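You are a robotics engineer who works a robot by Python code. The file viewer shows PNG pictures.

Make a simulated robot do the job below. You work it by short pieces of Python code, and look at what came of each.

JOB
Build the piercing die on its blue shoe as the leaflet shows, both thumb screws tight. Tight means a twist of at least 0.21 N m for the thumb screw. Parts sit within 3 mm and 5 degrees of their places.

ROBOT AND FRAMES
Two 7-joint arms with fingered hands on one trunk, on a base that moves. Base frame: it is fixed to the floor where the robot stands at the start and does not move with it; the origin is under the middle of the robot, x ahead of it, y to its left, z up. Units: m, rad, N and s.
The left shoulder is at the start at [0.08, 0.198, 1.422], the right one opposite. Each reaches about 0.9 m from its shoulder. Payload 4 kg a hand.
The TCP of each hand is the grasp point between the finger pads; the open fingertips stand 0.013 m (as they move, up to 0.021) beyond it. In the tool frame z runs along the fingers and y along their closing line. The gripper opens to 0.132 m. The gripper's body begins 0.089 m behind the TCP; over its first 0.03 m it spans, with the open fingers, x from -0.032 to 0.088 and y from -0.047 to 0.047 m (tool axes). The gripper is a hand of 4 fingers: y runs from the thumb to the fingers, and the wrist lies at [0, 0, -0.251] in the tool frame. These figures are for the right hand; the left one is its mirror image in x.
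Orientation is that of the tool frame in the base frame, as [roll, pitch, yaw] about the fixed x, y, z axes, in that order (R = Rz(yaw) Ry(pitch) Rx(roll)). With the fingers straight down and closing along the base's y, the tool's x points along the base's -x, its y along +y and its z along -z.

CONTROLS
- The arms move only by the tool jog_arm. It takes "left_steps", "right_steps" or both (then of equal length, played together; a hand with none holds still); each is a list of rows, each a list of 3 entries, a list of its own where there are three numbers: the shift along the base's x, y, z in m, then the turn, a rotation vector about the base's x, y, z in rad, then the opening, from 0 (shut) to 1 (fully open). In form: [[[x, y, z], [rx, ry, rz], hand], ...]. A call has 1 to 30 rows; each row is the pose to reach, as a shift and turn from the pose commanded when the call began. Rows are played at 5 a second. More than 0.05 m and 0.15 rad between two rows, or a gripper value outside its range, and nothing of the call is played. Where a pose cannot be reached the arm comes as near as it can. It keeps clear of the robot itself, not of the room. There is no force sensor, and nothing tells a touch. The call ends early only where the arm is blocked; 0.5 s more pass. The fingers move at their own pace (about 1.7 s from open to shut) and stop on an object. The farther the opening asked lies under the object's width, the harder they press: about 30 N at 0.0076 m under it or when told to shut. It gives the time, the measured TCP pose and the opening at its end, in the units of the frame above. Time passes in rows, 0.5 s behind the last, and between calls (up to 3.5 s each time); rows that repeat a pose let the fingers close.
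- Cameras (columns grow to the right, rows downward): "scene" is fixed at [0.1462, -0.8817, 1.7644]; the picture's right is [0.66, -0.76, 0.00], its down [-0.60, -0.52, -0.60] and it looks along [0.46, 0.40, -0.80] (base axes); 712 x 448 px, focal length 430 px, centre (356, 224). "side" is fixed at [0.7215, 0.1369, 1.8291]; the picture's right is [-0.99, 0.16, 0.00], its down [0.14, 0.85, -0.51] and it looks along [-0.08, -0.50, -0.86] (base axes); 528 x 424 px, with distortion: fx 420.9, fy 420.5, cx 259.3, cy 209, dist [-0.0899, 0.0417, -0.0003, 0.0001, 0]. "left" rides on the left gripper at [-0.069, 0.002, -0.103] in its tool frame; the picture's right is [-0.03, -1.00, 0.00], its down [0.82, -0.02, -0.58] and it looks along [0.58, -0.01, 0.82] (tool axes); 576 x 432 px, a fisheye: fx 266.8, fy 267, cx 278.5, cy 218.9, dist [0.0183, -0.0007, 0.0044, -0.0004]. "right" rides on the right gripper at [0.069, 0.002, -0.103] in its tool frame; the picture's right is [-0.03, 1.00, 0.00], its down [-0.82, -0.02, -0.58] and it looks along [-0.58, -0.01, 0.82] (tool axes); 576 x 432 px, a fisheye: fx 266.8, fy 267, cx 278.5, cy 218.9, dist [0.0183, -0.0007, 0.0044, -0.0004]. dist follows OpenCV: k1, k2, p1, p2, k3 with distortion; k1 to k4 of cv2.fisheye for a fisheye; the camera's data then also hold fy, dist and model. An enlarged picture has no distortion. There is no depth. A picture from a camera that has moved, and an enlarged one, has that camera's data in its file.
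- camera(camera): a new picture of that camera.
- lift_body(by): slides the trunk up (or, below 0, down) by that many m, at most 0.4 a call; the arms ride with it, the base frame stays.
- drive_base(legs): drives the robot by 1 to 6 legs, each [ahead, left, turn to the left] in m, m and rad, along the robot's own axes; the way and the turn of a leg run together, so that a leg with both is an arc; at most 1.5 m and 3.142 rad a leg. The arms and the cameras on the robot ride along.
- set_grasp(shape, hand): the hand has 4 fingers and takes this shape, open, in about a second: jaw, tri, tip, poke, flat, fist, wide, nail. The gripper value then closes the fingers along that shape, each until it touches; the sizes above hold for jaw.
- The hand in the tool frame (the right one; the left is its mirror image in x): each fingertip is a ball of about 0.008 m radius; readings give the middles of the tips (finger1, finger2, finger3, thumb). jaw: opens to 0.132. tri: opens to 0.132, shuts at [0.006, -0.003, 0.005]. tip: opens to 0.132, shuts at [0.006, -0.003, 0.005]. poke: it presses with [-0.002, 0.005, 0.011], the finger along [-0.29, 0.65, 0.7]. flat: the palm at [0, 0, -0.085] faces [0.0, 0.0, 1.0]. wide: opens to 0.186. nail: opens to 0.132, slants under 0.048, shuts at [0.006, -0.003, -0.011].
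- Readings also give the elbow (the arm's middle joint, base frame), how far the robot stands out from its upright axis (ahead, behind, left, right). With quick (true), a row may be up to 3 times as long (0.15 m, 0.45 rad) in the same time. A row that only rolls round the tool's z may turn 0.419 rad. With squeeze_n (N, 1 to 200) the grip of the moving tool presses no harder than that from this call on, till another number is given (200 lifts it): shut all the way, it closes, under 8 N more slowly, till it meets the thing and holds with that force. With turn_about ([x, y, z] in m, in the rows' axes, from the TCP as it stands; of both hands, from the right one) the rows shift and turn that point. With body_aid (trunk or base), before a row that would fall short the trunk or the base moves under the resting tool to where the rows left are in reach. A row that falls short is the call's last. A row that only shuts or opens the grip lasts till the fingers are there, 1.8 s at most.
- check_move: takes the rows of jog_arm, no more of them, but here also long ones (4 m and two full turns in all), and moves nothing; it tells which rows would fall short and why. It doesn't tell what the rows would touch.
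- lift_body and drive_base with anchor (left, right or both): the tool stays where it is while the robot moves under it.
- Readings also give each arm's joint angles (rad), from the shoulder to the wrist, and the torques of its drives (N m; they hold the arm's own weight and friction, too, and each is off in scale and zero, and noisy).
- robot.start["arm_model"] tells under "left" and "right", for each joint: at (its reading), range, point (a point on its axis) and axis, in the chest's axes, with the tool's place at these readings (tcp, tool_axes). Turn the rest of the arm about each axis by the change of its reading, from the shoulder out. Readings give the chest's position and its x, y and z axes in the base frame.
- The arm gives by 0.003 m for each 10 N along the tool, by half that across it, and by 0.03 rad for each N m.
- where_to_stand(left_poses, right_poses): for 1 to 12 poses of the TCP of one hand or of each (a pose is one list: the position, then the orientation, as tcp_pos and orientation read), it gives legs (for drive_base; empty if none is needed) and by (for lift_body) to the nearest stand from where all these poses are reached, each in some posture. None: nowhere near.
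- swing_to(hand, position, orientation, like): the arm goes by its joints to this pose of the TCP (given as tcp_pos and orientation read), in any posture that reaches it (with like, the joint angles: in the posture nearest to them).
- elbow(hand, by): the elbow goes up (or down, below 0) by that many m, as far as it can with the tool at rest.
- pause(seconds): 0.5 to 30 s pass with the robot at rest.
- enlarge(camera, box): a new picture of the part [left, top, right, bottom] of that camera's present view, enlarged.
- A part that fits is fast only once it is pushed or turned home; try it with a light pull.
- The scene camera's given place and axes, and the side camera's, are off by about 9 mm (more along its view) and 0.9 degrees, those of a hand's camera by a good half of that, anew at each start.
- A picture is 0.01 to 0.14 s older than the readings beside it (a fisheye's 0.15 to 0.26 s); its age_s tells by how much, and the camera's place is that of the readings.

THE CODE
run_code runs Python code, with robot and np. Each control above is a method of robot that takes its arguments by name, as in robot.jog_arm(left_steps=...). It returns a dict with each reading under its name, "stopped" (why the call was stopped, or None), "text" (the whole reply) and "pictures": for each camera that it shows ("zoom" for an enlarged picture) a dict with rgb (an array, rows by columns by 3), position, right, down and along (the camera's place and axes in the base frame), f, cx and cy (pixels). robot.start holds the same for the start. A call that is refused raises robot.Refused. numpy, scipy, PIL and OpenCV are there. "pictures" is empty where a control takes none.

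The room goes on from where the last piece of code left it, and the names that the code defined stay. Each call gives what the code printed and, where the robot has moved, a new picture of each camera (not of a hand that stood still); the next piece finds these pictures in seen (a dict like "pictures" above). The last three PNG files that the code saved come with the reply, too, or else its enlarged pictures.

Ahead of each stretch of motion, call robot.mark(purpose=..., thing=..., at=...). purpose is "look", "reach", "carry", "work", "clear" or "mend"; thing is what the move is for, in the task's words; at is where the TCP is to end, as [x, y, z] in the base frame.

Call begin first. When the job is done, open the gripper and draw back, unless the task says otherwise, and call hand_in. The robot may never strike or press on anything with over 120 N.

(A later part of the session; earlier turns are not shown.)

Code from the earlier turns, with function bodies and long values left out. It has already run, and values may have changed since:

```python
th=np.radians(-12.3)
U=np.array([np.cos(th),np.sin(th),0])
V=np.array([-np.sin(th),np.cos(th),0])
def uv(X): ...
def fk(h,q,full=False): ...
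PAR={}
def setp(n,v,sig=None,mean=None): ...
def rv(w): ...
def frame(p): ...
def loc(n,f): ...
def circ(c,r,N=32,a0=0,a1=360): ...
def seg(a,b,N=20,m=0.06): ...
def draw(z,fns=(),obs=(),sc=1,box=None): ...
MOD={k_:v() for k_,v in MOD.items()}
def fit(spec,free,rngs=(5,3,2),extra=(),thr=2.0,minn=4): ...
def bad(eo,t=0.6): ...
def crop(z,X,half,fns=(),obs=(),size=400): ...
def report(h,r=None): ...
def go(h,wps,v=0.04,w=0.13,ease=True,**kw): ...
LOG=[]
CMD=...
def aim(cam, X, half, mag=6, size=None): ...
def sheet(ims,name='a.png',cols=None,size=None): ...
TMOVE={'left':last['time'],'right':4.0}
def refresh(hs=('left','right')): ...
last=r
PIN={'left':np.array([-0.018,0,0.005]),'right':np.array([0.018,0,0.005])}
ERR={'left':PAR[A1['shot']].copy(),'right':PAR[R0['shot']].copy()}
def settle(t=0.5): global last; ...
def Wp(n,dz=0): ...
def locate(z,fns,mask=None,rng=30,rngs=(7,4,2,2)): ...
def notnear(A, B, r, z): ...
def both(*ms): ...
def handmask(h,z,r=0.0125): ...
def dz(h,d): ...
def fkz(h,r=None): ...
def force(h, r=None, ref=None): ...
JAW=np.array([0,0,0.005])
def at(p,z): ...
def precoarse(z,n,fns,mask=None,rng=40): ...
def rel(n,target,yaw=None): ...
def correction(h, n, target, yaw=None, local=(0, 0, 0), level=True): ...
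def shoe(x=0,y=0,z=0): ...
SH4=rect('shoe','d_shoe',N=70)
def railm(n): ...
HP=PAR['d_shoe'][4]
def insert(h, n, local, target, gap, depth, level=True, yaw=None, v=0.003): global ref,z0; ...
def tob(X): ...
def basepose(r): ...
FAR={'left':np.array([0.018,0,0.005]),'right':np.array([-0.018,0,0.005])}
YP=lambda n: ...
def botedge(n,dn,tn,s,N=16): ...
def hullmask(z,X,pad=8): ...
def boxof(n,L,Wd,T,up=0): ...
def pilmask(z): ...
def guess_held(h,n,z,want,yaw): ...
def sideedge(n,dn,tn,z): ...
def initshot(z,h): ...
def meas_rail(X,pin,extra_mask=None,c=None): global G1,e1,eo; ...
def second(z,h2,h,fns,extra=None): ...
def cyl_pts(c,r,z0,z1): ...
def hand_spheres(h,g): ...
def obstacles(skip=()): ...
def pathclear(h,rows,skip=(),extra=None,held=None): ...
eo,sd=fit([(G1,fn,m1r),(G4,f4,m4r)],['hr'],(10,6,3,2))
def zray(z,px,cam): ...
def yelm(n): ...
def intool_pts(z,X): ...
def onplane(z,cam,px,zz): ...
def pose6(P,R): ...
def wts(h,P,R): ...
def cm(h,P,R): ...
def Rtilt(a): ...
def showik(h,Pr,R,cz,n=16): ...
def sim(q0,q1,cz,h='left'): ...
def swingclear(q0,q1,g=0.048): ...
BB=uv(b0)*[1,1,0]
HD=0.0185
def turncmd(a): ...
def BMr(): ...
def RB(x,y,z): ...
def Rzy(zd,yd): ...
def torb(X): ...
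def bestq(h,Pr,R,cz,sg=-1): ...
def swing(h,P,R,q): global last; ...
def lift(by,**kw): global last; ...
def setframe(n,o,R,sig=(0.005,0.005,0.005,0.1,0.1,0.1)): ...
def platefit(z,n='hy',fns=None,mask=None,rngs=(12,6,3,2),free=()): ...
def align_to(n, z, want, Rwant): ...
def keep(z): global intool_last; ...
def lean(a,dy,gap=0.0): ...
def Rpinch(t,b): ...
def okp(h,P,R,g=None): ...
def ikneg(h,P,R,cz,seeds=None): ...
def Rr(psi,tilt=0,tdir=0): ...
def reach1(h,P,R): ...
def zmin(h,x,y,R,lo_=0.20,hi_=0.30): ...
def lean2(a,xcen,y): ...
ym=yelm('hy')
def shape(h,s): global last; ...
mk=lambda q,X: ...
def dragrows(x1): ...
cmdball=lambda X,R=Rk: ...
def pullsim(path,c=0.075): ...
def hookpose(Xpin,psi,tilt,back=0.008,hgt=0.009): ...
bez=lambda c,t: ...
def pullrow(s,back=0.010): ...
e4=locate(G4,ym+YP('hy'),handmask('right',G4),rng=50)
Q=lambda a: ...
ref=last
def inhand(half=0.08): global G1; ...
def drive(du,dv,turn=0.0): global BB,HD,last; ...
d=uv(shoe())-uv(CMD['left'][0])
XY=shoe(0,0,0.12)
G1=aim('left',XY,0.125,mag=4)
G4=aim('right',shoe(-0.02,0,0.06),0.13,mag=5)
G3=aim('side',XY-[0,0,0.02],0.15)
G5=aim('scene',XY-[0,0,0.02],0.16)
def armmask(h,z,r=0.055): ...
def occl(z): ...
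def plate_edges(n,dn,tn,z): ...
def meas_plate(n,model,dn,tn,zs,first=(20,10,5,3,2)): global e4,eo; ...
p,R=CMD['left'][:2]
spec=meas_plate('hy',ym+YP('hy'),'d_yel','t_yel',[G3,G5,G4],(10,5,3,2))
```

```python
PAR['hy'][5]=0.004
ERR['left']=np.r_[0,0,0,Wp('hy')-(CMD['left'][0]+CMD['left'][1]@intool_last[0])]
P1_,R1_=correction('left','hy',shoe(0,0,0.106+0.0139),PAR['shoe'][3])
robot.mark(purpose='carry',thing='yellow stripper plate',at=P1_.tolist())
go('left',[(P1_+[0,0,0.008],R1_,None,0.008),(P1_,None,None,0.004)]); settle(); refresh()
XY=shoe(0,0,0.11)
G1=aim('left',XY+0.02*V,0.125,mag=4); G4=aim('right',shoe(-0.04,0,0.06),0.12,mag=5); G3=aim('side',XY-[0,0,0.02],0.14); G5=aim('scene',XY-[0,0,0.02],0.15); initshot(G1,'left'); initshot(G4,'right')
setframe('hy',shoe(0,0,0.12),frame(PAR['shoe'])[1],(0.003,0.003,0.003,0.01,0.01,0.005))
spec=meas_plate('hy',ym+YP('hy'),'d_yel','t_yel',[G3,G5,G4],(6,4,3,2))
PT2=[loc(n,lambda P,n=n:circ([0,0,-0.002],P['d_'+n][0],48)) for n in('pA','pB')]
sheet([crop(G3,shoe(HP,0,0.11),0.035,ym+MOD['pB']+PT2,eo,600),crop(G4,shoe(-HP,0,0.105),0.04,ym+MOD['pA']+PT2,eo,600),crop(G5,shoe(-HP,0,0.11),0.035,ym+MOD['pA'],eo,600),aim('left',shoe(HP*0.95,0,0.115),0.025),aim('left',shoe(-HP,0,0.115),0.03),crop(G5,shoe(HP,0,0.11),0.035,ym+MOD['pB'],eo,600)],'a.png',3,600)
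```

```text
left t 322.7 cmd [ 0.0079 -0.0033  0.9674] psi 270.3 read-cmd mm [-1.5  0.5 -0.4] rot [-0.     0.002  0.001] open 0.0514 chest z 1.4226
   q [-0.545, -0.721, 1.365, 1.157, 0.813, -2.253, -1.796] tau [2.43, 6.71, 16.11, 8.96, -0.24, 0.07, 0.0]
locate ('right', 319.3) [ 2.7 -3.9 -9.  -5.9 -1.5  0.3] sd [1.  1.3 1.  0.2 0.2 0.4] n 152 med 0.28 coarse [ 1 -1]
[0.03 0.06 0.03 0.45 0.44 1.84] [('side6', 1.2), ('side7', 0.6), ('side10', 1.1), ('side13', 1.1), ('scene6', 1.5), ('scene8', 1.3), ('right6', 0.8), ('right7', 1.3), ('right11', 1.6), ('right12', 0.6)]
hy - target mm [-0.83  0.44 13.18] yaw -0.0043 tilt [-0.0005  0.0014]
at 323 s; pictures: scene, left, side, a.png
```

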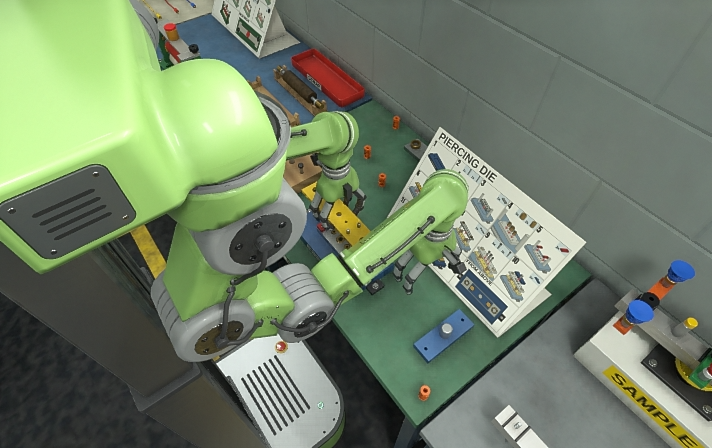

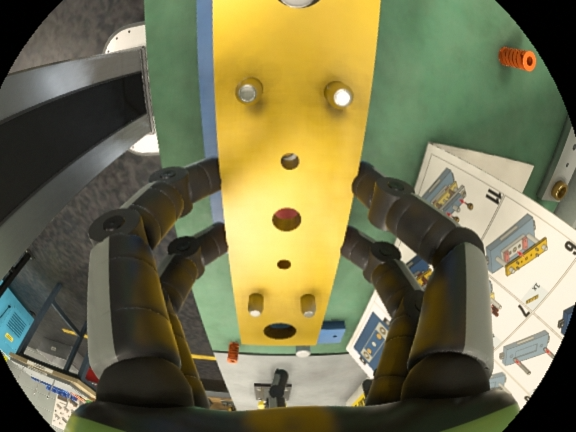

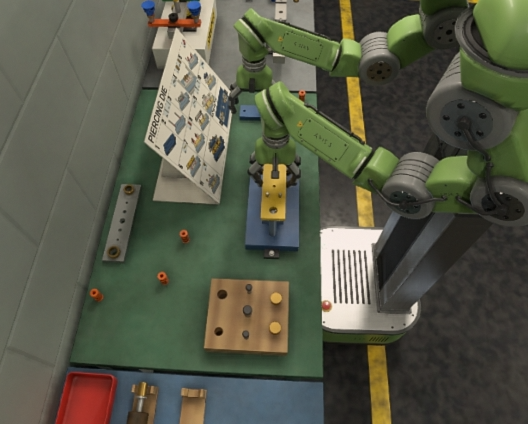

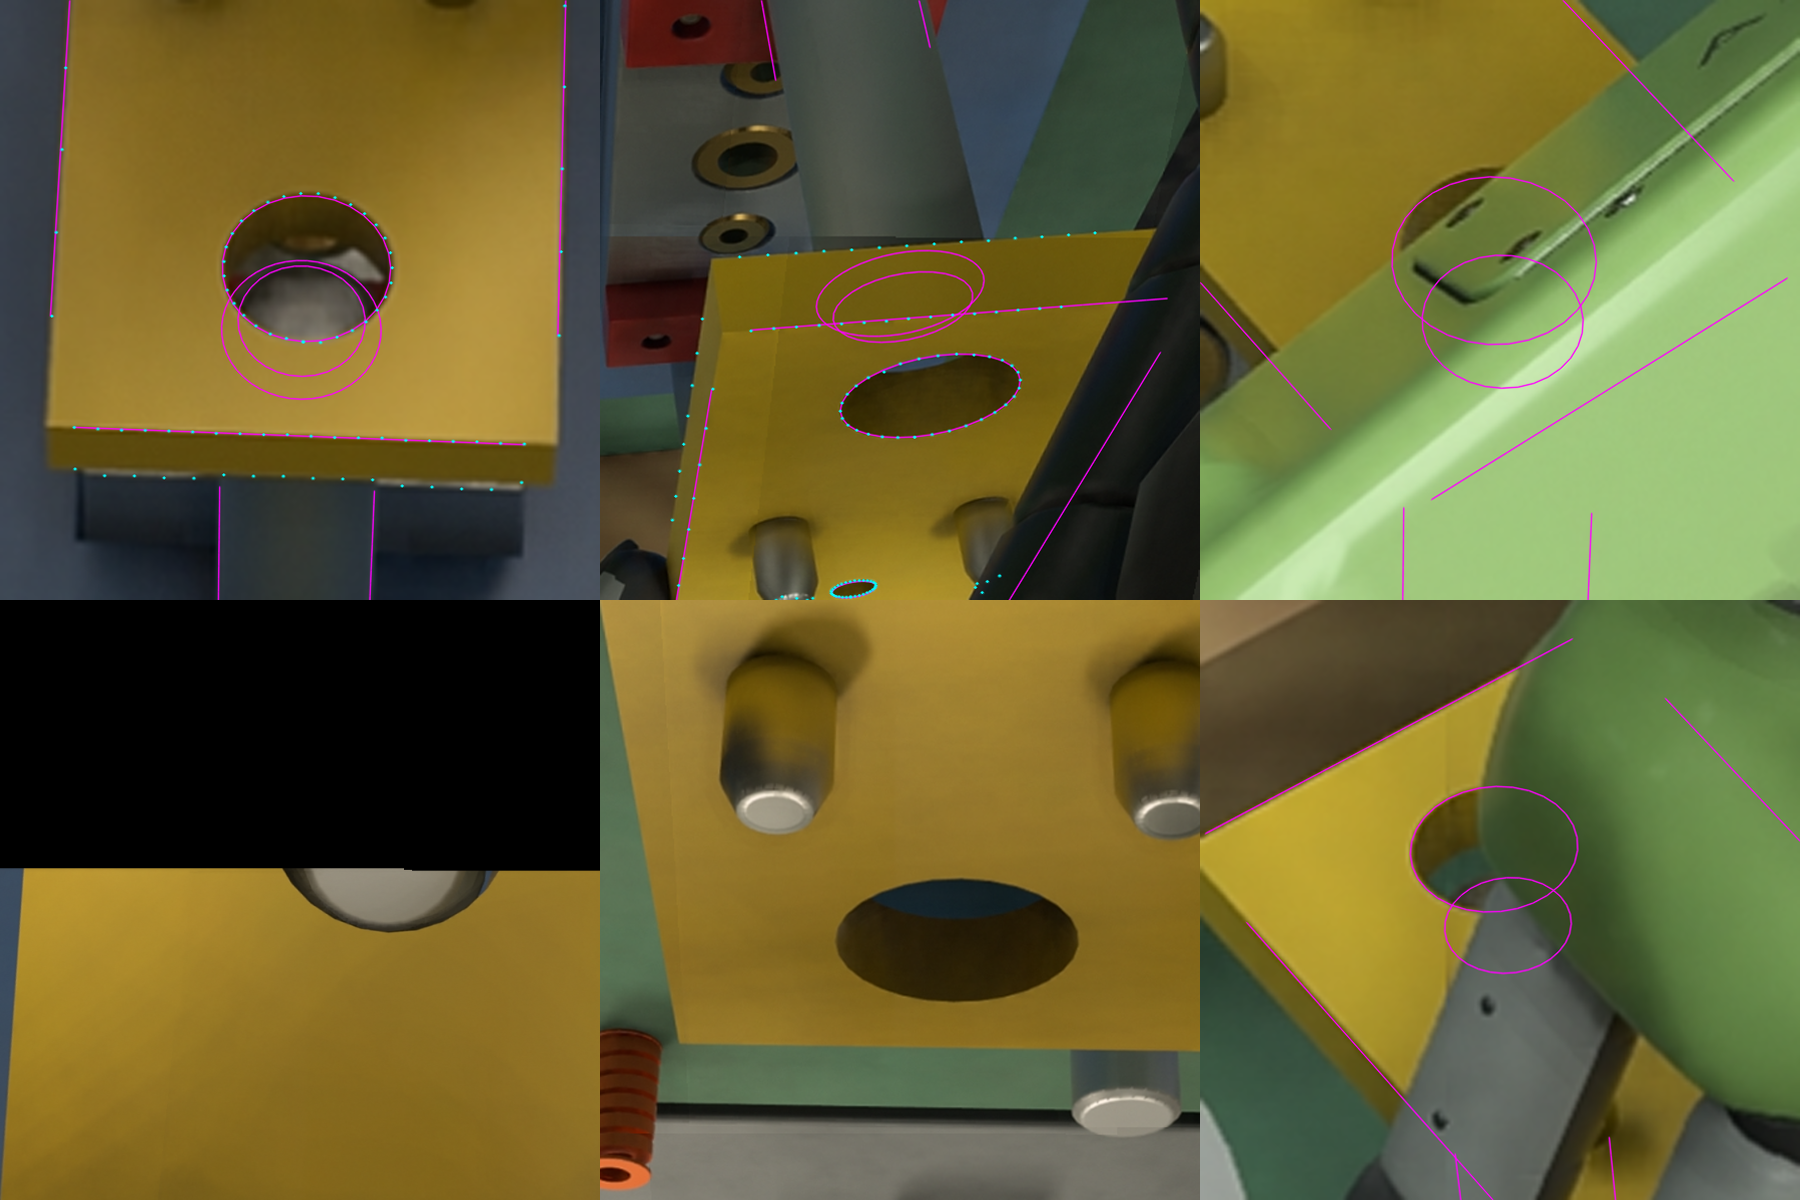

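```python
ERR['left']=np.r_[0,0,0,Wp('hy')-(CMD['left'][0]+CMD['left'][1]@intool_last[0])]
robot.mark(purpose='carry',thing='yellow stripper plate',at=dz('left',-0.02).tolist())
insert('left','hy',(0,0,-0.0099),shoe(0,0,0.106)-0.0003*U,0.002,0.016,level=False,yaw=PAR['shoe'][3]-0.001,v=0.002)
refresh(); G4=aim('right',shoe(-0.08,0,0.095),0.06,mag=5); G3=aim('side',shoe(0.07,0,0.095),0.06); sheet([G4,G3],'a.png',2,600)
```

```text
left t 325.9 cmd [ 0.0085 -0.0037  0.9482] psi 270.4 read-cmd mm [-1.2  0.5  0.2] rot [-0.     0.002 -0.002] open 0.0516 chest z 1.4226
   q [-0.545, -0.695, 1.306, 1.15, 0.775, -2.189, -1.836] tau [2.21, 5.94, 16.37, 9.51, -0.24, 0.05, 0.01]
fk moved [  0.5  -0.9 -18.7] cmd dz -19.3 F [ 1.2 -0.4 -1.5]
at 326 s; pictures: scene, left, side, a.png
```

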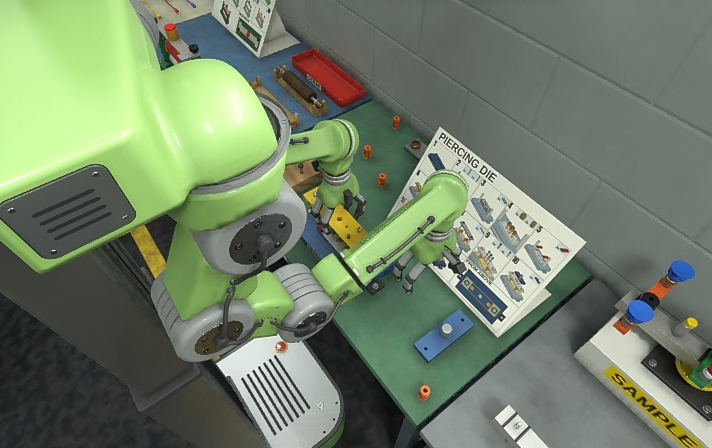

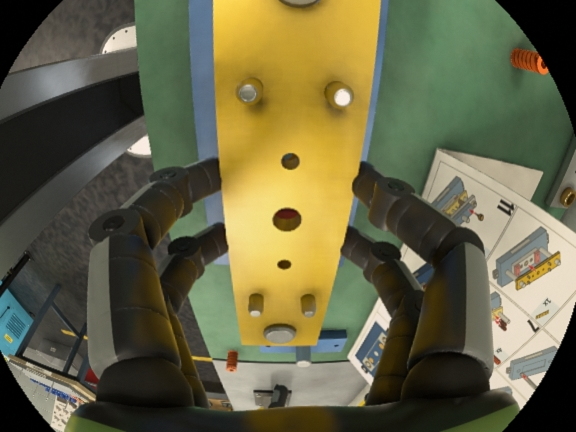

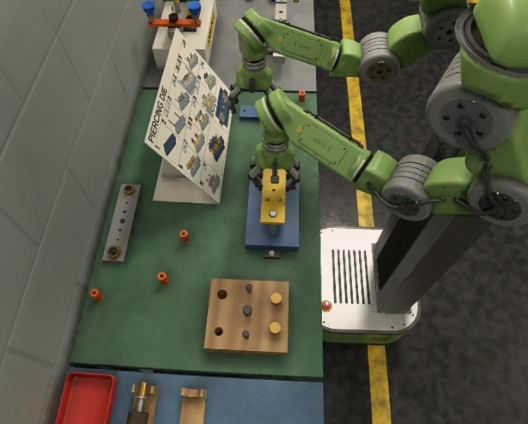

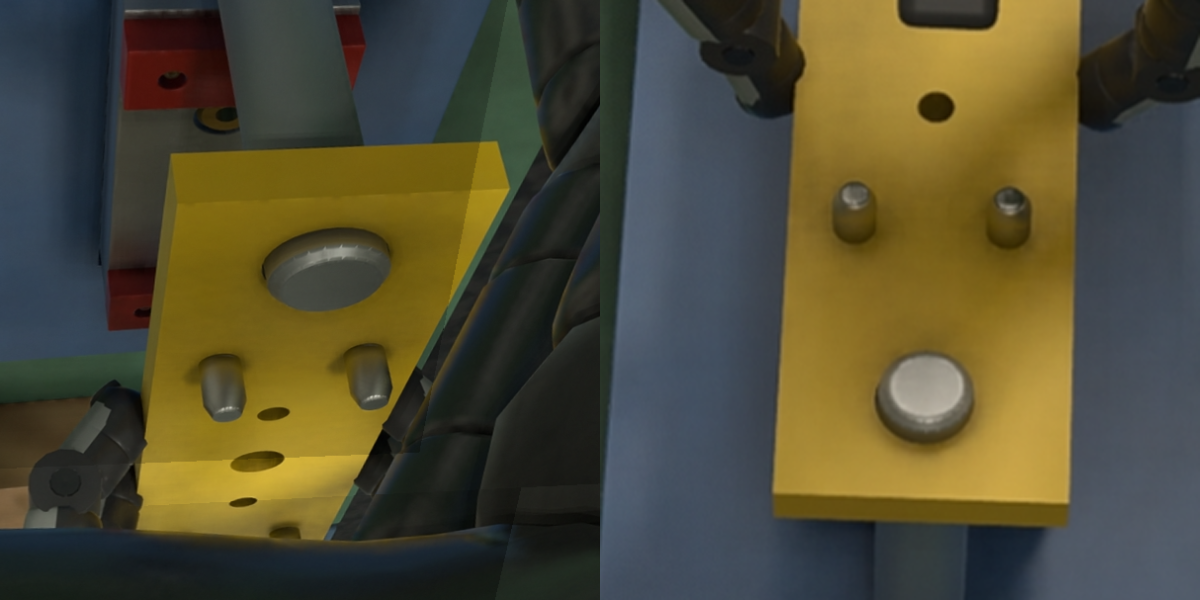

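```python
z0=fkz('left'); Pe=dz('left',-0.0655)
robot.mark(purpose='carry',thing='yellow stripper plate',at=Pe.tolist())
go('left',[(dz('left',-0.058),None,None,0.008),(Pe,None,None,0.003)]); print((fkz('left')-z0)*1000,force('left',ref=ref))
refresh(); G4=aim('right',shoe(-0.04,0,0.03),0.11,mag=5); G5=aim('scene',shoe(0,0,0.03),0.12); initshot(G4,'right')
setp('yelS',list(uv(shoe(0,0,0)))[:2]+[0.886,PAR['shoe'][3],0,0],[0.002,0.002,0.003,0.01,0.005,0.005]); YS=yelm('yelS')+YP('yelS')
sheet([draw(G4,YS+SH4),draw(G5,YS)],'a.png',2,900)
```

```text
left t 328.6 cmd [ 0.0085 -0.0037  0.8827] psi 270.4 read-cmd mm [-2.6  0.5  2. ] rot [-0.001  0.    -0.001] open 0.0517 chest z 1.4227
   q [-0.548, -0.609, 1.121, 1.11, 0.649, -1.972, -1.953] tau [1.55, 5.33, 14.25, 8.48, 0.32, 0.2, -0.06]
[  0.2791  -0.4259 -63.2888] [0.5895 2.0798 4.0917]
at 329 s; pictures: scene, left, side, a.png
```

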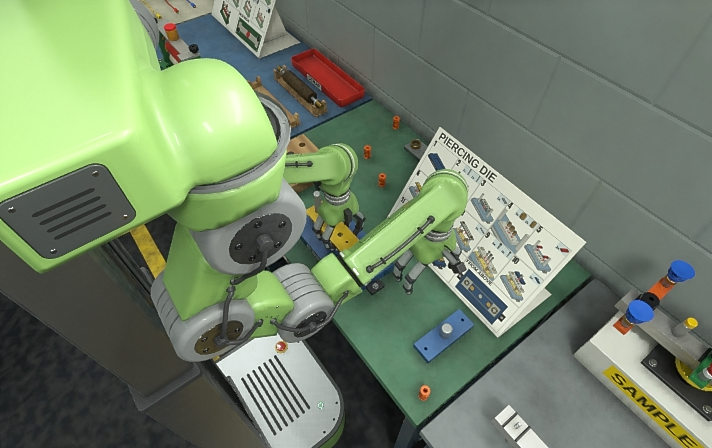

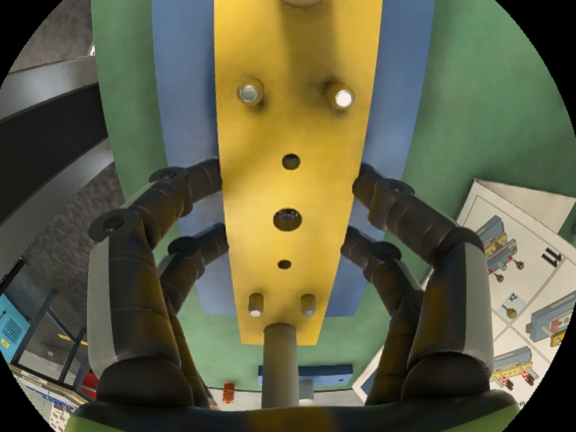

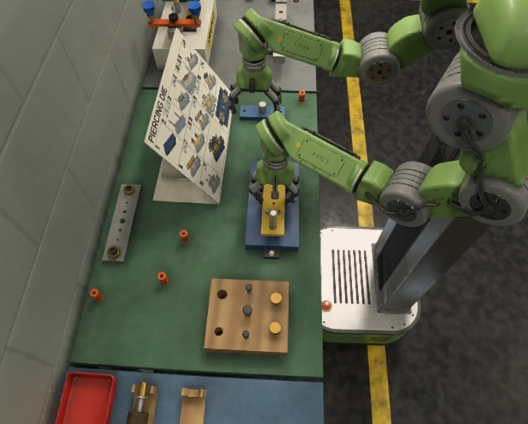

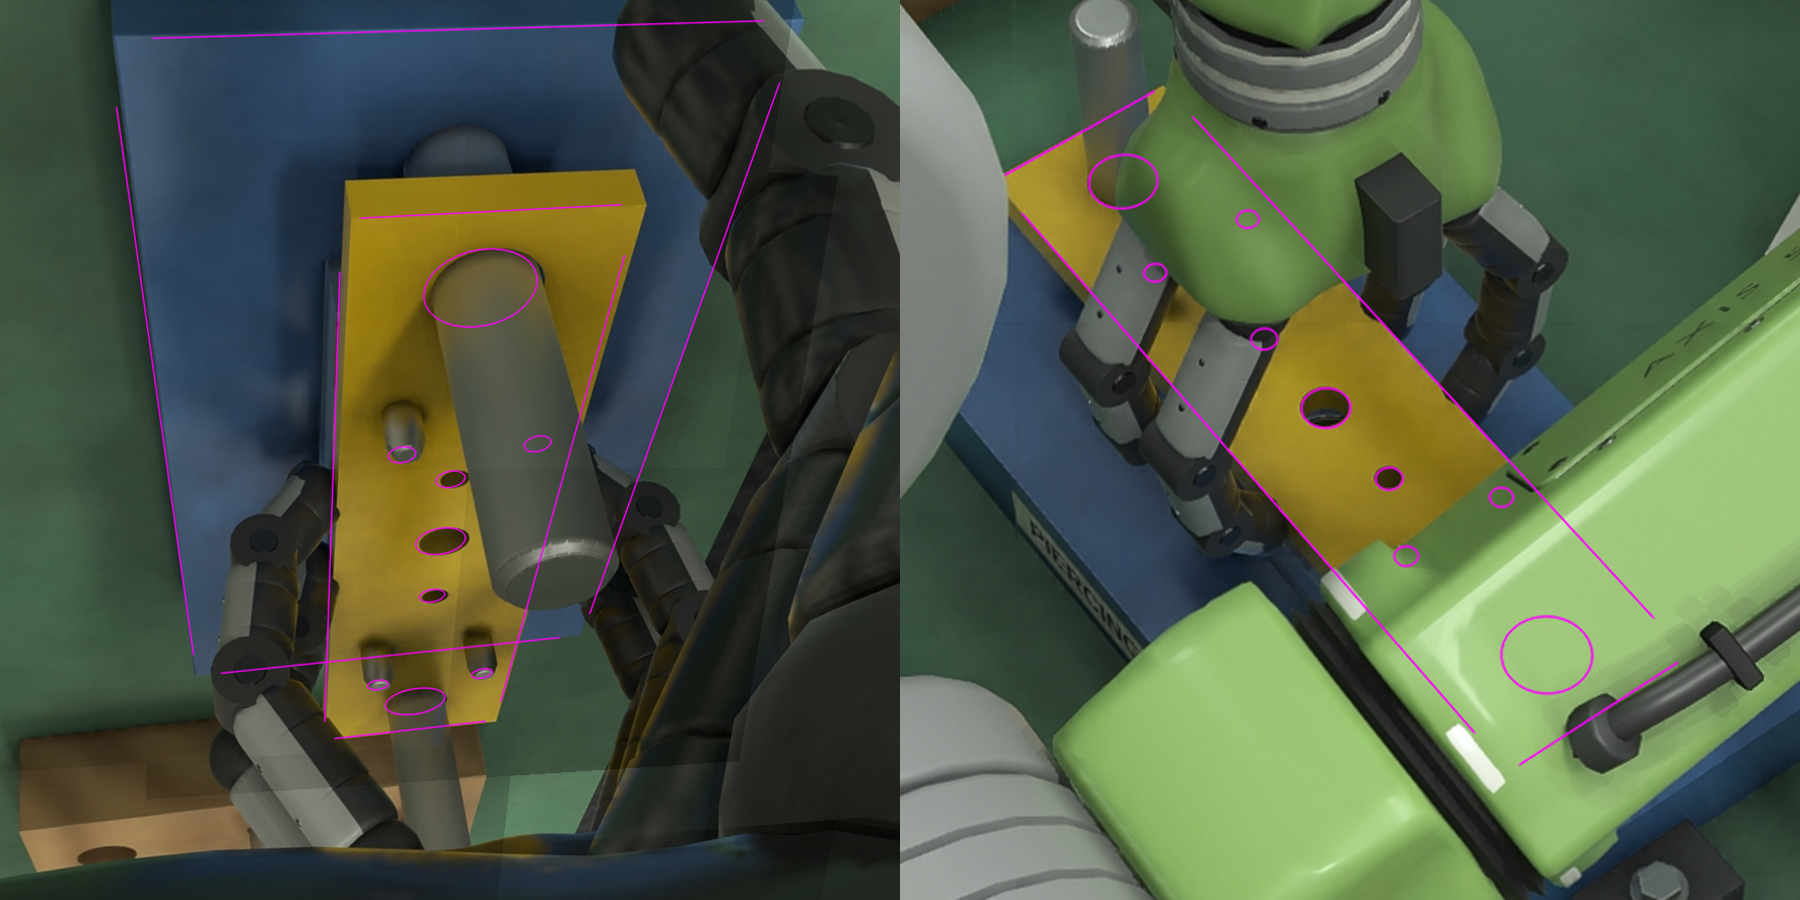

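View /workdir/runs/start0/leafR.png

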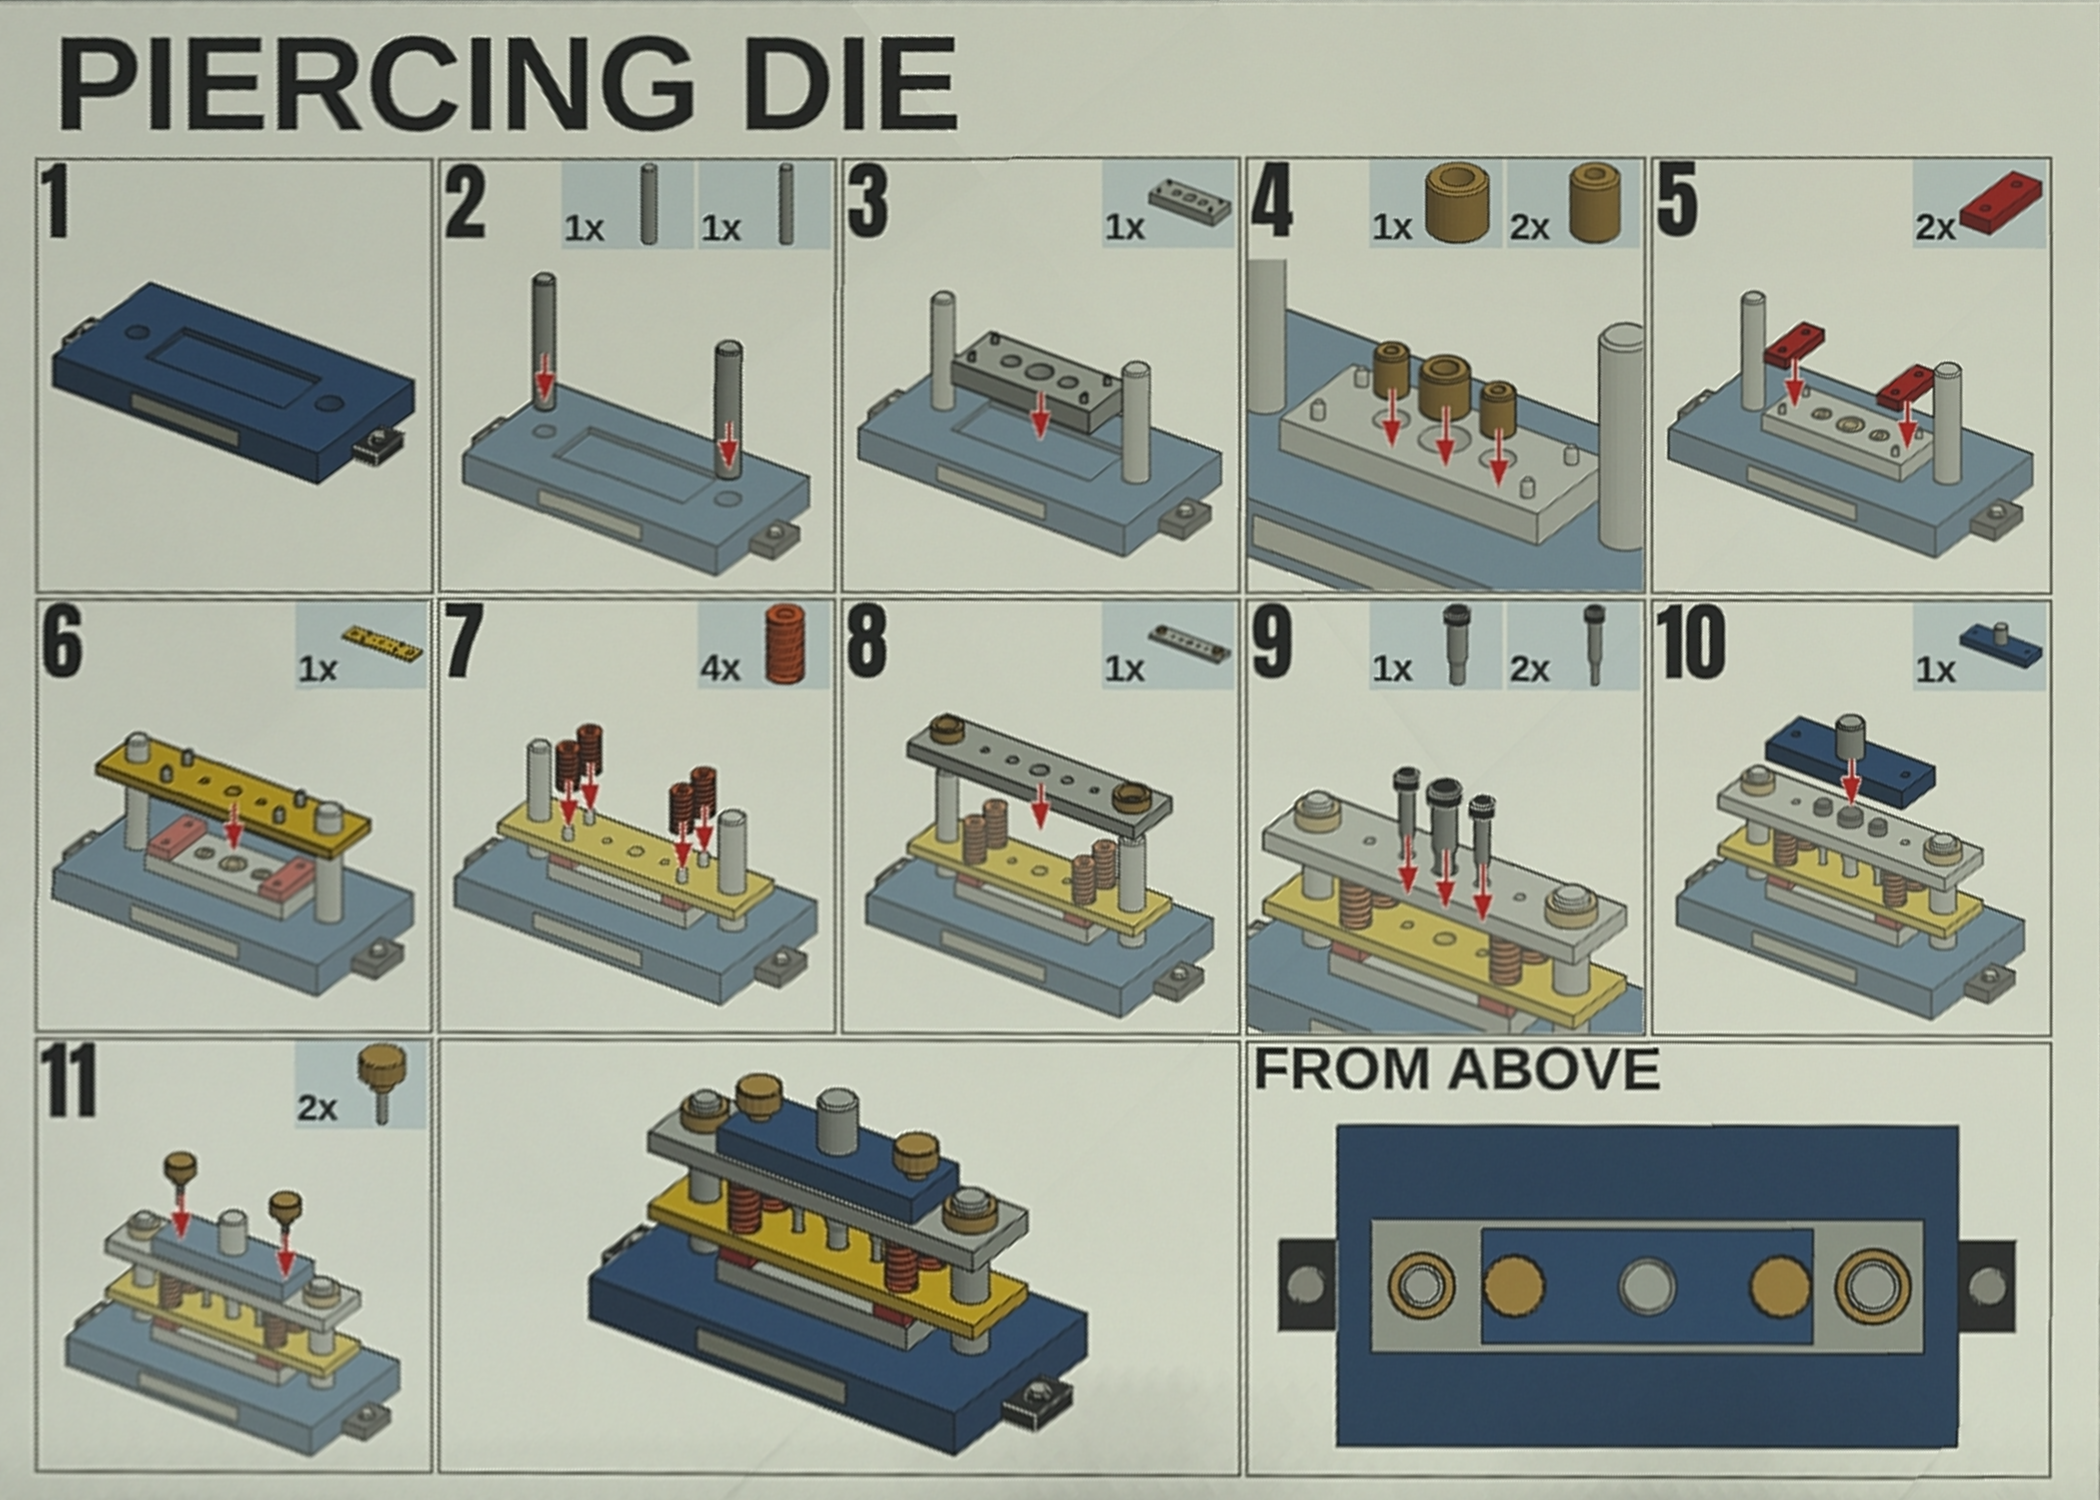

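```python
import dis
import sys; print(sys.version)
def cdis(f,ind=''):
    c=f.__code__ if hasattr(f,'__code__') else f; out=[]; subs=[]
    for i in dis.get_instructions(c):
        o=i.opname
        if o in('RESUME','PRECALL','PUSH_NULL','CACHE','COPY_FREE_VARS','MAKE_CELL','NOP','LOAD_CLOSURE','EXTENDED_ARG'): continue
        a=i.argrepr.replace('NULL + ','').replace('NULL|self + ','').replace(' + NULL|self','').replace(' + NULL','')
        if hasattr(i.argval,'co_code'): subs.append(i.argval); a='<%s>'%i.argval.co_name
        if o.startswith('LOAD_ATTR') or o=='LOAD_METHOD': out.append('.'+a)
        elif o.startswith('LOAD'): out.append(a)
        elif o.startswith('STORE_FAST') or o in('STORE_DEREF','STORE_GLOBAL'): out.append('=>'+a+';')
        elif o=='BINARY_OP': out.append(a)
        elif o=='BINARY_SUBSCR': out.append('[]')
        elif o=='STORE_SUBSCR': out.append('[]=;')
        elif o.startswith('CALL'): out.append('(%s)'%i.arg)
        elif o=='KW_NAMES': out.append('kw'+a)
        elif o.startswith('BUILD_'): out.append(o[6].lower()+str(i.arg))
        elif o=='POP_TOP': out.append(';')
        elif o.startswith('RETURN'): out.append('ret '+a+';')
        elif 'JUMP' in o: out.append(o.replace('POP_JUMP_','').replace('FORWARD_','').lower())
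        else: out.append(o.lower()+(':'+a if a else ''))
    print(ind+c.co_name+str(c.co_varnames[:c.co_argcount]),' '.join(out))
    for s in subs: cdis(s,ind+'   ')
for n in ['cmdfor','play','check','aim','initshot','locate','pregrasp','precoarse','correction','insert','toolprior','toolpose','intool','guess_held','rel','dz','at','settle','shape','lift','drive','swing']: cdis(globals()[n])
```

```text
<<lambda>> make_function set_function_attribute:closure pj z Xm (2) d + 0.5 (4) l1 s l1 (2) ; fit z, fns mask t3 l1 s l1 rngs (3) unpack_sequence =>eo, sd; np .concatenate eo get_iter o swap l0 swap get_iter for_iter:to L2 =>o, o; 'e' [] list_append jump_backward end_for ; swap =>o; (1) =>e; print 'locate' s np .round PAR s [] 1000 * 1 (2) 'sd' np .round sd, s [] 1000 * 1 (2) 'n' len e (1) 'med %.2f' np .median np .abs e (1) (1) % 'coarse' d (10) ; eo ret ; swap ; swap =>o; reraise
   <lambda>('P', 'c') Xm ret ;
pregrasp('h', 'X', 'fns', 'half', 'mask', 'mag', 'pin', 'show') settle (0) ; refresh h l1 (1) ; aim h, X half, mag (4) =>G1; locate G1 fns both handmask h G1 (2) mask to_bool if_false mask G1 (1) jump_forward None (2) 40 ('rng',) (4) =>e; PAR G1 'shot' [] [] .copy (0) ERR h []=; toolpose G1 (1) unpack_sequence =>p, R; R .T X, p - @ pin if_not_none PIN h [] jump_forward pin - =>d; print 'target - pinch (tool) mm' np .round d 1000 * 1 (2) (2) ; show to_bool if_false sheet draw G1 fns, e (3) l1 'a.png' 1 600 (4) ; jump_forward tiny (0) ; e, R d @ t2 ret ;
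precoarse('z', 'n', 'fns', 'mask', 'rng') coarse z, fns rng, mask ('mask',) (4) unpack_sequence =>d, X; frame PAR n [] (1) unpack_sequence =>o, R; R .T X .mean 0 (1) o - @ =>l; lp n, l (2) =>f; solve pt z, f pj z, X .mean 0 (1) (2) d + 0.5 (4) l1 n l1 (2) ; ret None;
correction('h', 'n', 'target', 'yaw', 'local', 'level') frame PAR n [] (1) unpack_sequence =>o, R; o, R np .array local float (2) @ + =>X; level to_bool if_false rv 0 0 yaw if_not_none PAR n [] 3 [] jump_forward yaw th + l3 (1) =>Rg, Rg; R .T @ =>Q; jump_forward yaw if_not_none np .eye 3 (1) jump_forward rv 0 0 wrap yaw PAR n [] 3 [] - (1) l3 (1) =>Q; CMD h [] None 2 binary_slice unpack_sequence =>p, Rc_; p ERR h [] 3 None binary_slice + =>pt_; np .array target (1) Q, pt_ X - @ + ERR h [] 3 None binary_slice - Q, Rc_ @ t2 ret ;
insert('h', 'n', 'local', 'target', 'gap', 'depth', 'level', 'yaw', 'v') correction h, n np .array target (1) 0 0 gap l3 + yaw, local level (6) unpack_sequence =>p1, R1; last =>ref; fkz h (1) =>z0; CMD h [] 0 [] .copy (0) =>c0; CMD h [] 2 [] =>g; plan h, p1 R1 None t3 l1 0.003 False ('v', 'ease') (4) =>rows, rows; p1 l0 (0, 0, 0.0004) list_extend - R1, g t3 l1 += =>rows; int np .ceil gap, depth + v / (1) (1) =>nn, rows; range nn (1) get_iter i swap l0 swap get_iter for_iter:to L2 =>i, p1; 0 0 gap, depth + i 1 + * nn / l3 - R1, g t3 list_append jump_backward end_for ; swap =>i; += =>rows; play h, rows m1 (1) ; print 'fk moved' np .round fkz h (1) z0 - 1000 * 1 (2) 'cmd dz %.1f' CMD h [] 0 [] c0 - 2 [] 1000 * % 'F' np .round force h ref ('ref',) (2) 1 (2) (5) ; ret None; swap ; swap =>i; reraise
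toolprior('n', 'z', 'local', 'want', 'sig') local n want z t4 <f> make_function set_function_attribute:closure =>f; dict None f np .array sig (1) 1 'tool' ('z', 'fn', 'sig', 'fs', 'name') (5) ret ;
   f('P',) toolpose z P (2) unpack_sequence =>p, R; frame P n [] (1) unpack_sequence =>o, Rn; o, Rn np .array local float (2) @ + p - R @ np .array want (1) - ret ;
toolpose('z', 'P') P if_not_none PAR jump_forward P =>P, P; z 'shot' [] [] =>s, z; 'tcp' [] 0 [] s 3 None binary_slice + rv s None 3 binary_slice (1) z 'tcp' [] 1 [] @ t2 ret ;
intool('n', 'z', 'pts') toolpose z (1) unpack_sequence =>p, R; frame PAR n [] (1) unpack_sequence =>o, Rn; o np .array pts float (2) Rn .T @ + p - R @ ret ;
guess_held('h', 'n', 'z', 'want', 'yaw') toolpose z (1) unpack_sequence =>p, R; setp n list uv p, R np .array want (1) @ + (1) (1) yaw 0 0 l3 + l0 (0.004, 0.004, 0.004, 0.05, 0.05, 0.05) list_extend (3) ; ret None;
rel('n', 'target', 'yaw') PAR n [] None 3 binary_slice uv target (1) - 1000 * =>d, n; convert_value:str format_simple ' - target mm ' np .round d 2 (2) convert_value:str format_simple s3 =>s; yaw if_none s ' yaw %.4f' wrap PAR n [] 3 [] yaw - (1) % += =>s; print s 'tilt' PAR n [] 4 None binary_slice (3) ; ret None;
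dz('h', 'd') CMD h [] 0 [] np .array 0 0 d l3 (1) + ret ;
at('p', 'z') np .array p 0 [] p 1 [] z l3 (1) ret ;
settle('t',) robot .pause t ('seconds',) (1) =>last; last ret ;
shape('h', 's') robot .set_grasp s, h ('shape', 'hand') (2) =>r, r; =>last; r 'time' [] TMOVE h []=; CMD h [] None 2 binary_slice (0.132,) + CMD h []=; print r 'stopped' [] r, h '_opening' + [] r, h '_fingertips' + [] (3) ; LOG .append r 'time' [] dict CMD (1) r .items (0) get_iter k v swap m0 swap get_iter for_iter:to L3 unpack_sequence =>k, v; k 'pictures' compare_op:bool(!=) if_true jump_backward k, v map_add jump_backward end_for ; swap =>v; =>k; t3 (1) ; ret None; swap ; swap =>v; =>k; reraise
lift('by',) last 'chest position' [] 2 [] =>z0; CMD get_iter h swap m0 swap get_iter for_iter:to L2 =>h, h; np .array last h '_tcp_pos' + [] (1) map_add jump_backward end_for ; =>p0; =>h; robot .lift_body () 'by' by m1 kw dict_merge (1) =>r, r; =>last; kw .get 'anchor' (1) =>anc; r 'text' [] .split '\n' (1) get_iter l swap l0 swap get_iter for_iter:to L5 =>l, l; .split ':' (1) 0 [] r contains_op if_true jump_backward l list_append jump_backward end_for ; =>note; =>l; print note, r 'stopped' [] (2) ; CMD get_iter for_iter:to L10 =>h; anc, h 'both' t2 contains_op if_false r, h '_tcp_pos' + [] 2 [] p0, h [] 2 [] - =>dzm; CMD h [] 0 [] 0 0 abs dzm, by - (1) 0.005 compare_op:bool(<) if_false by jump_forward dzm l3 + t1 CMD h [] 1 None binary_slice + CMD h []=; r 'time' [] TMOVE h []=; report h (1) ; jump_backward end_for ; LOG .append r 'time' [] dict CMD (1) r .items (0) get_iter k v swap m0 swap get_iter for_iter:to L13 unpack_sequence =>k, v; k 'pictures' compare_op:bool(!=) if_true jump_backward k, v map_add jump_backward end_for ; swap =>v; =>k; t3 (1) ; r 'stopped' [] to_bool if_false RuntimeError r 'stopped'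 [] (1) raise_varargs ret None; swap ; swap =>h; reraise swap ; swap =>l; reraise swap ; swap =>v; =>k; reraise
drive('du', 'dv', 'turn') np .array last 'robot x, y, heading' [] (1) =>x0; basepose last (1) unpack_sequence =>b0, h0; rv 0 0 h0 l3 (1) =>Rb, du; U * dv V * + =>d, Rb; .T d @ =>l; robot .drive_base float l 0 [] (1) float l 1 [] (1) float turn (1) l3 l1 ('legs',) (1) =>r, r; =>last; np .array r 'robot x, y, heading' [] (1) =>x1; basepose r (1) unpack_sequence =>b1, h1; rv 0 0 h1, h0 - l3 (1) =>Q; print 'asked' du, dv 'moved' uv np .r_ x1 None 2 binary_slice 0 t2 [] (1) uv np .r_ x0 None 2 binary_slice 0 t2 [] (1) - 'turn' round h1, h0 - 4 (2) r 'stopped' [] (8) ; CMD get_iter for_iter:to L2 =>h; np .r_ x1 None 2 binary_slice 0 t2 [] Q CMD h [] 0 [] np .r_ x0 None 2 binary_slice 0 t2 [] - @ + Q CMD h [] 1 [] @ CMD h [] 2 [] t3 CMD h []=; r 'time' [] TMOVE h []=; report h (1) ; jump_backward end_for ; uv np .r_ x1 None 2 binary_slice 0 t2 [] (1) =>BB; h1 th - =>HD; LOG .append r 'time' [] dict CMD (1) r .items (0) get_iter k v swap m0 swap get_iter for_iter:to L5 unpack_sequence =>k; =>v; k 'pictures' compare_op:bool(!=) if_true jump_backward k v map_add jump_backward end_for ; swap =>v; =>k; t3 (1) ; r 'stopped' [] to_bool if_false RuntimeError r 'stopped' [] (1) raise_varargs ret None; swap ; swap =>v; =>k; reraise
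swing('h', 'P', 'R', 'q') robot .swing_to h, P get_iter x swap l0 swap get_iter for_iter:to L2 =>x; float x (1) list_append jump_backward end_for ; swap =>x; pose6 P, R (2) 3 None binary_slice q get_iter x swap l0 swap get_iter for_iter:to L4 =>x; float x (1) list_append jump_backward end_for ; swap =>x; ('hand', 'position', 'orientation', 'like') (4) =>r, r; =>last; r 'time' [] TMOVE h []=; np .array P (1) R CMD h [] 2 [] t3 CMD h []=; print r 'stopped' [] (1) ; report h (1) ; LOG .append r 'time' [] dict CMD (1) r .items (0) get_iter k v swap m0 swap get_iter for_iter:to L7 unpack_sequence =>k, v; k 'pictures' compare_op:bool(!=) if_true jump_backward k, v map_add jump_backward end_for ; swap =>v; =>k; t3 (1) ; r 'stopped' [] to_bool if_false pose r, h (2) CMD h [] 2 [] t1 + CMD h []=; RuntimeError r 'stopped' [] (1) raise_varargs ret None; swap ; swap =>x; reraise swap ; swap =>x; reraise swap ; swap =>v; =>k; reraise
at 329 s; pictures: none, as the robot has not moved
```

```python
for n in ['force','pathclear','okp','ikall2','bestq','second','occl','armmask','pilmask','hullmask','boxof','yelm','YP','tiny','sheet','refresh','rebase','shoe','Wp','lp','setframe','pose']: 
    if n in globals(): cdis(globals()[n])
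print(PIN,FAR,JAW,ERR,HP)
```

```text
xes' [] (1) .T =>T0, Pt; 5 [] =>w0, T0; .T w0 np .array m 'tcp' [] (1) - @ =>off; Rc .T P, chest - @ =>Pc, Rc; .T R @ =>Rt; Pc Rt off @ + =>w; _sub1 A 0 [] w0, Pt 1 [] - w Pt 1 [] - (3) =>d1; _rot A 0 [] d1 (2) =>R1; R1 .T w Pt 1 [] - @ Pt 1 [] + =>wl; l0 =>sols; np .linspace lo 1 [] hi 1 [] n 2 * (3) get_iter for_iter:to L12 =>q2; q2 at 1 [] - =>d2; _rot A 1 [] d2 (2) =>R2; R2 .T wl Pt 1 [] - @ Pt 1 [] + =>w2; Pt 3 [] Pt 2 [] - =>a; w0, Pt 3 [] - =>b; np .linalg .norm w2 Pt 2 [] - (1) =>D; np .linalg .norm a (1) np .linalg .norm b (1) =>lb; =>la; D D * la la * - lb lb * - 2 la * lb * / =>c; abs c (1) 1 compare_op:bool(>) if_false jump_backward _sub1 A 3 [] a b (3) =>cur; (1, -1) get_iter for_iter:to L11 =>s; wrap s np .arccos c (1) * cur - (1) =>d4; _rot A 3 [] d4 (2) =>R4; _sub1 A 2 [] a R4 b @ + w2 Pt 2 [] - (3) =>d3; at None 4 binary_slice np .array d1 d2 d3 d4 l4 (1) + =>q; q lo None 4 binary_slice compare_op:< .any (0) to_bool if_true q hi None 4 binary_slice compare_op:> .any (0) to_bool if_false jump_backward R1 R2 @ _rot A 2 [] d3 (2) @ R4 @ =>Ra; Ra .T Rt @ T0 .T @ =>Rw; A 6 [] =>p; Rw A 6 [] @ =>t; A 4 [] A 5 [] =>w2_; =>w1; w1 w2_ @ =>g; g w2_ p @ * w1 t @ - g g * 1 - / =>al; g w1 t @ * w2_ p @ - g g * 1 - / =>be; np .cross w1 w2_ (2) =>cr; 1 al al * - be be * - 2 al * be * g * - cr cr @ / =>g2; g2 0 compare_op:bool(<) if_false jump_backward (1, -1) get_iter for_iter:to L10 =>s2; al w1 * be w2_ * + s2 np .sqrt g2 (1) * cr * + =>z; _sub1 w2_ p z (3) =>d6; _sub1 w1 z t (3) =>d5; _rot w1 d5 (2) _rot w2_ d6 (2) @ .T Rw @ =>R7; Rot .from_matrix R7 (1) .as_rotvec (0) A 6 [] @ =>d7; np .r_ q wrap at 4 None binary_slice np .array d5 d6 d7 l3 (1) + (1) t2 [] =>qq; qq None 6 binary_slice lo None 6 binary_slice compare_op:< .any (0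) to_bool if_true qq None 6 binary_slice hi None 6 binary_slice compare_op:> .any (0) to_bool if_false jump_backward sols .append qq (1) ; jump_backward end_for ; jump_backward end_for ; jump_backward end_for ; np .array sols (1) ret ;
bestq('h', 'Pr', 'R', 'cz', 'sg') stand BB 0 [] BB 1 [] np .degrees HD (1) cz (4) unpack_sequence =>c, Rc0; ikall2 h RB Pr (0) R, c Rc0 24 ('n',) (6) =>S; np .array AM h [] 'range' [] (1) .T unpack_sequence =>lo, hi; S np .sign S None None s2 5 t2 [] (1) sg compare_op:== [] =>T; T np .minimum T, lo - hi, T - (2) None None s2 None 6 s2 t2 [] .min 1 (1) .argmax (0) [] ret ;
second('z', 'h2', 'h', 'fns', 'extra') initshot z, h2 (2) ; both handmask h2, z (2) handmask h, z (2) pilmask z (1) (3) =>m; extra to_bool if_false both m, extra (2) =>m; locate z, fns m 50 (10, 6, 3, 2) ('rng', 'rngs') (5) =>e; PAR z 'shot' [] [] .copy (0) ERR h2 []=; e, m t2 ret ;
occl('z',) handmask 'left' z (2) handmask 'right' z (2) l2 =>ms; z .get 'cam' (1) ('side', 'scene') contains_op if_false ms armmask 'left' z (2) armmask 'right' z (2) l2 += =>ms; both ms (0) ret ;
armmask('h', 'z', 'r') fk h last h '_joint angles' + [] True (3) unpack_sequence =>P, R; =>pts, axs; np .array last 'chest axes' [] (1) .T =>Rc0; CMD h [] 0 [] ERR h [] 3 None binary_slice + Rc0, P @ - =>c, c; pts, Rc0 .T @ + =>Wd, c; Rc0, P @ + =>T, Rc0; R @ =>Rt; both notnear Wd 3 [] Wd 5 [] r, z (4) notnear Wd 2 [] Wd 3 [] r 0.02 + z (4) notnear Wd 1 [] Wd 2 [] r 0.03 + z (4) notnear Wd 5 [] T 0.12 Rt None None s2 2 t2 [] * - 0.052 z (4) (4) ret ;
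pilmask('z',) both notnear shoe HP 0 0 (3) shoe HP 0 0.106 (3) 0.0115 z (4) notnear shoe HP unary_negative 0 0 (3) shoe HP unary_negative 0 0.106 (3) 0.0135 z (4) (2) ret ;
hullmask('z', 'X', 'pad') cv2 .convexHull pj z np .array X (1) (2) .astype np .float32 (1) (1) =>hull; hull pad t2 <<lambda>> make_function set_function_attribute:closure ret ;
   <lambda>('q', 'Xs') np .array q get_iter a b swap l0 swap get_iter for_iter:to L2 unpack_sequence =>a, b; cv2 .pointPolygonTest hull float a (1) float b (1) t2 True (3) pad unary_negative compare_op:< list_append jump_backward end_for ; swap =>b; =>a; (1) ret ; swap ; swap =>b; =>a; reraise
boxof('n', 'L', 'Wd', 'T', 'up') frame PAR n [] (1) unpack_sequence =>o, R; o np .array (1, -1) get_iter a b c swap l0 swap get_iter for_iter:to L6 =>a; (1, -1) get_iter get_iter for_iter:to L5 =>b, up; T unary_negative t2 get_iter get_iter for_iter:to L4 =>c, a; L * 2 / b, Wd * 2 / c l3 list_append jump_backward end_for ; jump_backward end_for ; jump_backward end_for ; swap =>c; =>b; =>a; (1) R .T @ + ret ; swap ; swap =>c; =>b; =>a; reraise
yelm('n',) 'd_yel' =>d; rect n, d (2) hole n, d 2 1 3 (5) hole n, d 2 -1 4 (5) hole n, d 5 0 6 (5) hole n, d 5 1 7 (5) hole n, d 5 -1 7 (5) l5 + ret ;
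<lambda>('n',) PINS get_iter sx sy swap l0 swap get_iter for_iter:to L2 unpack_sequence =>sx, sy; pintop n 'd_ypin' sx, sy (4) list_append jump_backward end_for ; swap =>sy; =>sx; ret ; swap ; swap =>sy; =>sx; reraise
tiny() Image .fromarray np .zeros (8, 8, 3) np .uint8 (2) (1) .save 't.png' (1) ; ret None;
sheet('ims', 'name', 'cols', 'size') ims get_iter i swap l0 swap get_iter for_iter:to L4 =>i; isinstance i dict (2) to_bool if_false i 'rgb' [] jump_forward i list_append jump_backward end_for ; =>ims; =>i; cols copy to_bool if_true ; len ims (1) =>cols; size copy to_bool if_true ; min 1500 cols // max <<genexpr>> make_function ims get_iter (0) (1) (2) =>size; ims get_iter i swap l0 swap get_iter for_iter:to L10 =>i; cv2 .resize i None size max i .shape None 2 binary_slice (1) / size max i .shape None 2 binary_slice (1) / size max i .shape None 2 binary_slice (1) compare_op:bool(<) if_false cv2 .INTER_AREA jump_forward cv2 .INTER_CUBIC ('fx', 'fy', 'interpolation') (5) list_append jump_backward end_for ; =>ims; =>i; _sheet ims, name cols (3) ; ret None; swap ; swap =>i; reraise swap ; swap =>i; reraise
   <genexpr>('.0',) ret ; ; .0 get_iter for_iter:to L2 =>i; max i .shape None 2 binary_slice (1) yield_value ; jump_backward end_for ; ret None; (3) reraise
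refresh('hs',) hs get_iter for_iter:to L2 =>c; dict robot .camera c ('camera',) (1) 'pictures' [] c [] (1) =>p, c; p 'cam' []=; rebase p dict p (1) CMD c [] (3) RAW c []=; jump_backward end_for ; ret None;
rebase('z', 'raw', 'cmd') z 'cam' [] =>h; orth Rcam raw (1) (1) =>Rr, Rr; MNT h [] 1 [] .T @ =>Rt, raw; 'position' [] Rt MNT h [] 0 [] @ - Rt t2 z 'read' []=; cmd 1 [] MNT h [] 1 [] @ Rr .T @ orth Rcam z (1) (1) @ =>Rn, z; .update cmd 0 [] cmd 1 [] MNT h [] 0 [] @ + Rn None None s2 0 t2 [] Rn None None s2 1 t2 [] Rn None None s2 2 t2 [] cmd 0 [] .copy (0) cmd 1 [] .copy (0) t2 ('position', 'right', 'down', 'along', 'tcp') (5) ; z .pop '_R' None (2) ; z ret ;
shoe('x', 'y', 'z') frame PAR 'shoe' [] (1) unpack_sequence =>o, R; o, R np .array x, y z l3 (1) @ + ret ;
Wp('n', 'dz') W PAR n [] None 3 binary_slice (0) 0 0 dz l3 + ret ;
lp('n', 'xyz') loc n callable xyz (1) to_bool if_false xyz t1 <<lambda>> make_function set_function_attribute:closure (2) ret ; xyz t1 <<lambda>> make_function set_function_attribute:closure (2) ret ;
   <lambda>('P',) xyz P (1) ret ;
   <lambda>('P',) xyz ret ;
setframe('n', 'o', 'R', 'sig') None =>best; (0, 1.5, 3, -1.5) get_iter for_iter:to L4 =>y0; _ls R o t2 <<lambda>> make_function set_function_attribute:closure y0 0 0 l3 (2) =>s; best if_none s .cost best .cost 1e-09 + compare_op:bool(<) if_false np .linalg .norm s .x 1 None binary_slice (1) np .linalg .norm best .x 1 None binary_slice (1) compare_op:bool(<) if_true s .cost best .cost 1e-09 - compare_op:bool(<) if_true jump_backward s =>best; jump_backward end_for ; setp n list np .r_ uv o (1) best .x t2 [] (1) list sig (1) (3) ; ret None;
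   <lambda>('a',) frame np .r_ uv o (1) a t2 [] (1) 1 [] R - .ravel (0) ret ;
pose('r', 'h') np .array r, h '_tcp_pos' + [] (1) Rof r, h '_orientation' + [] (1) t2 ret ;
{'left': array([-0.018,  0.   ,  0.005]), 'right': array([0.018, 0.   , 0.005])} {'left': array([0.018, 0.   , 0.005]), 'right': array([-0.018,  0.   ,  0.005])} [0.    0.    0.005] {'left': array([ 0.    ,  0.    ,  0.    , -0.0027,  0.    ,  0.0001]), 'right': array([ 0.0027, -0.0039, -0.009 , -0.0059, -0.0015,  0.0003])} 0.09800291647659258
at 329 s; pictures: none, as the robot has not moved
```

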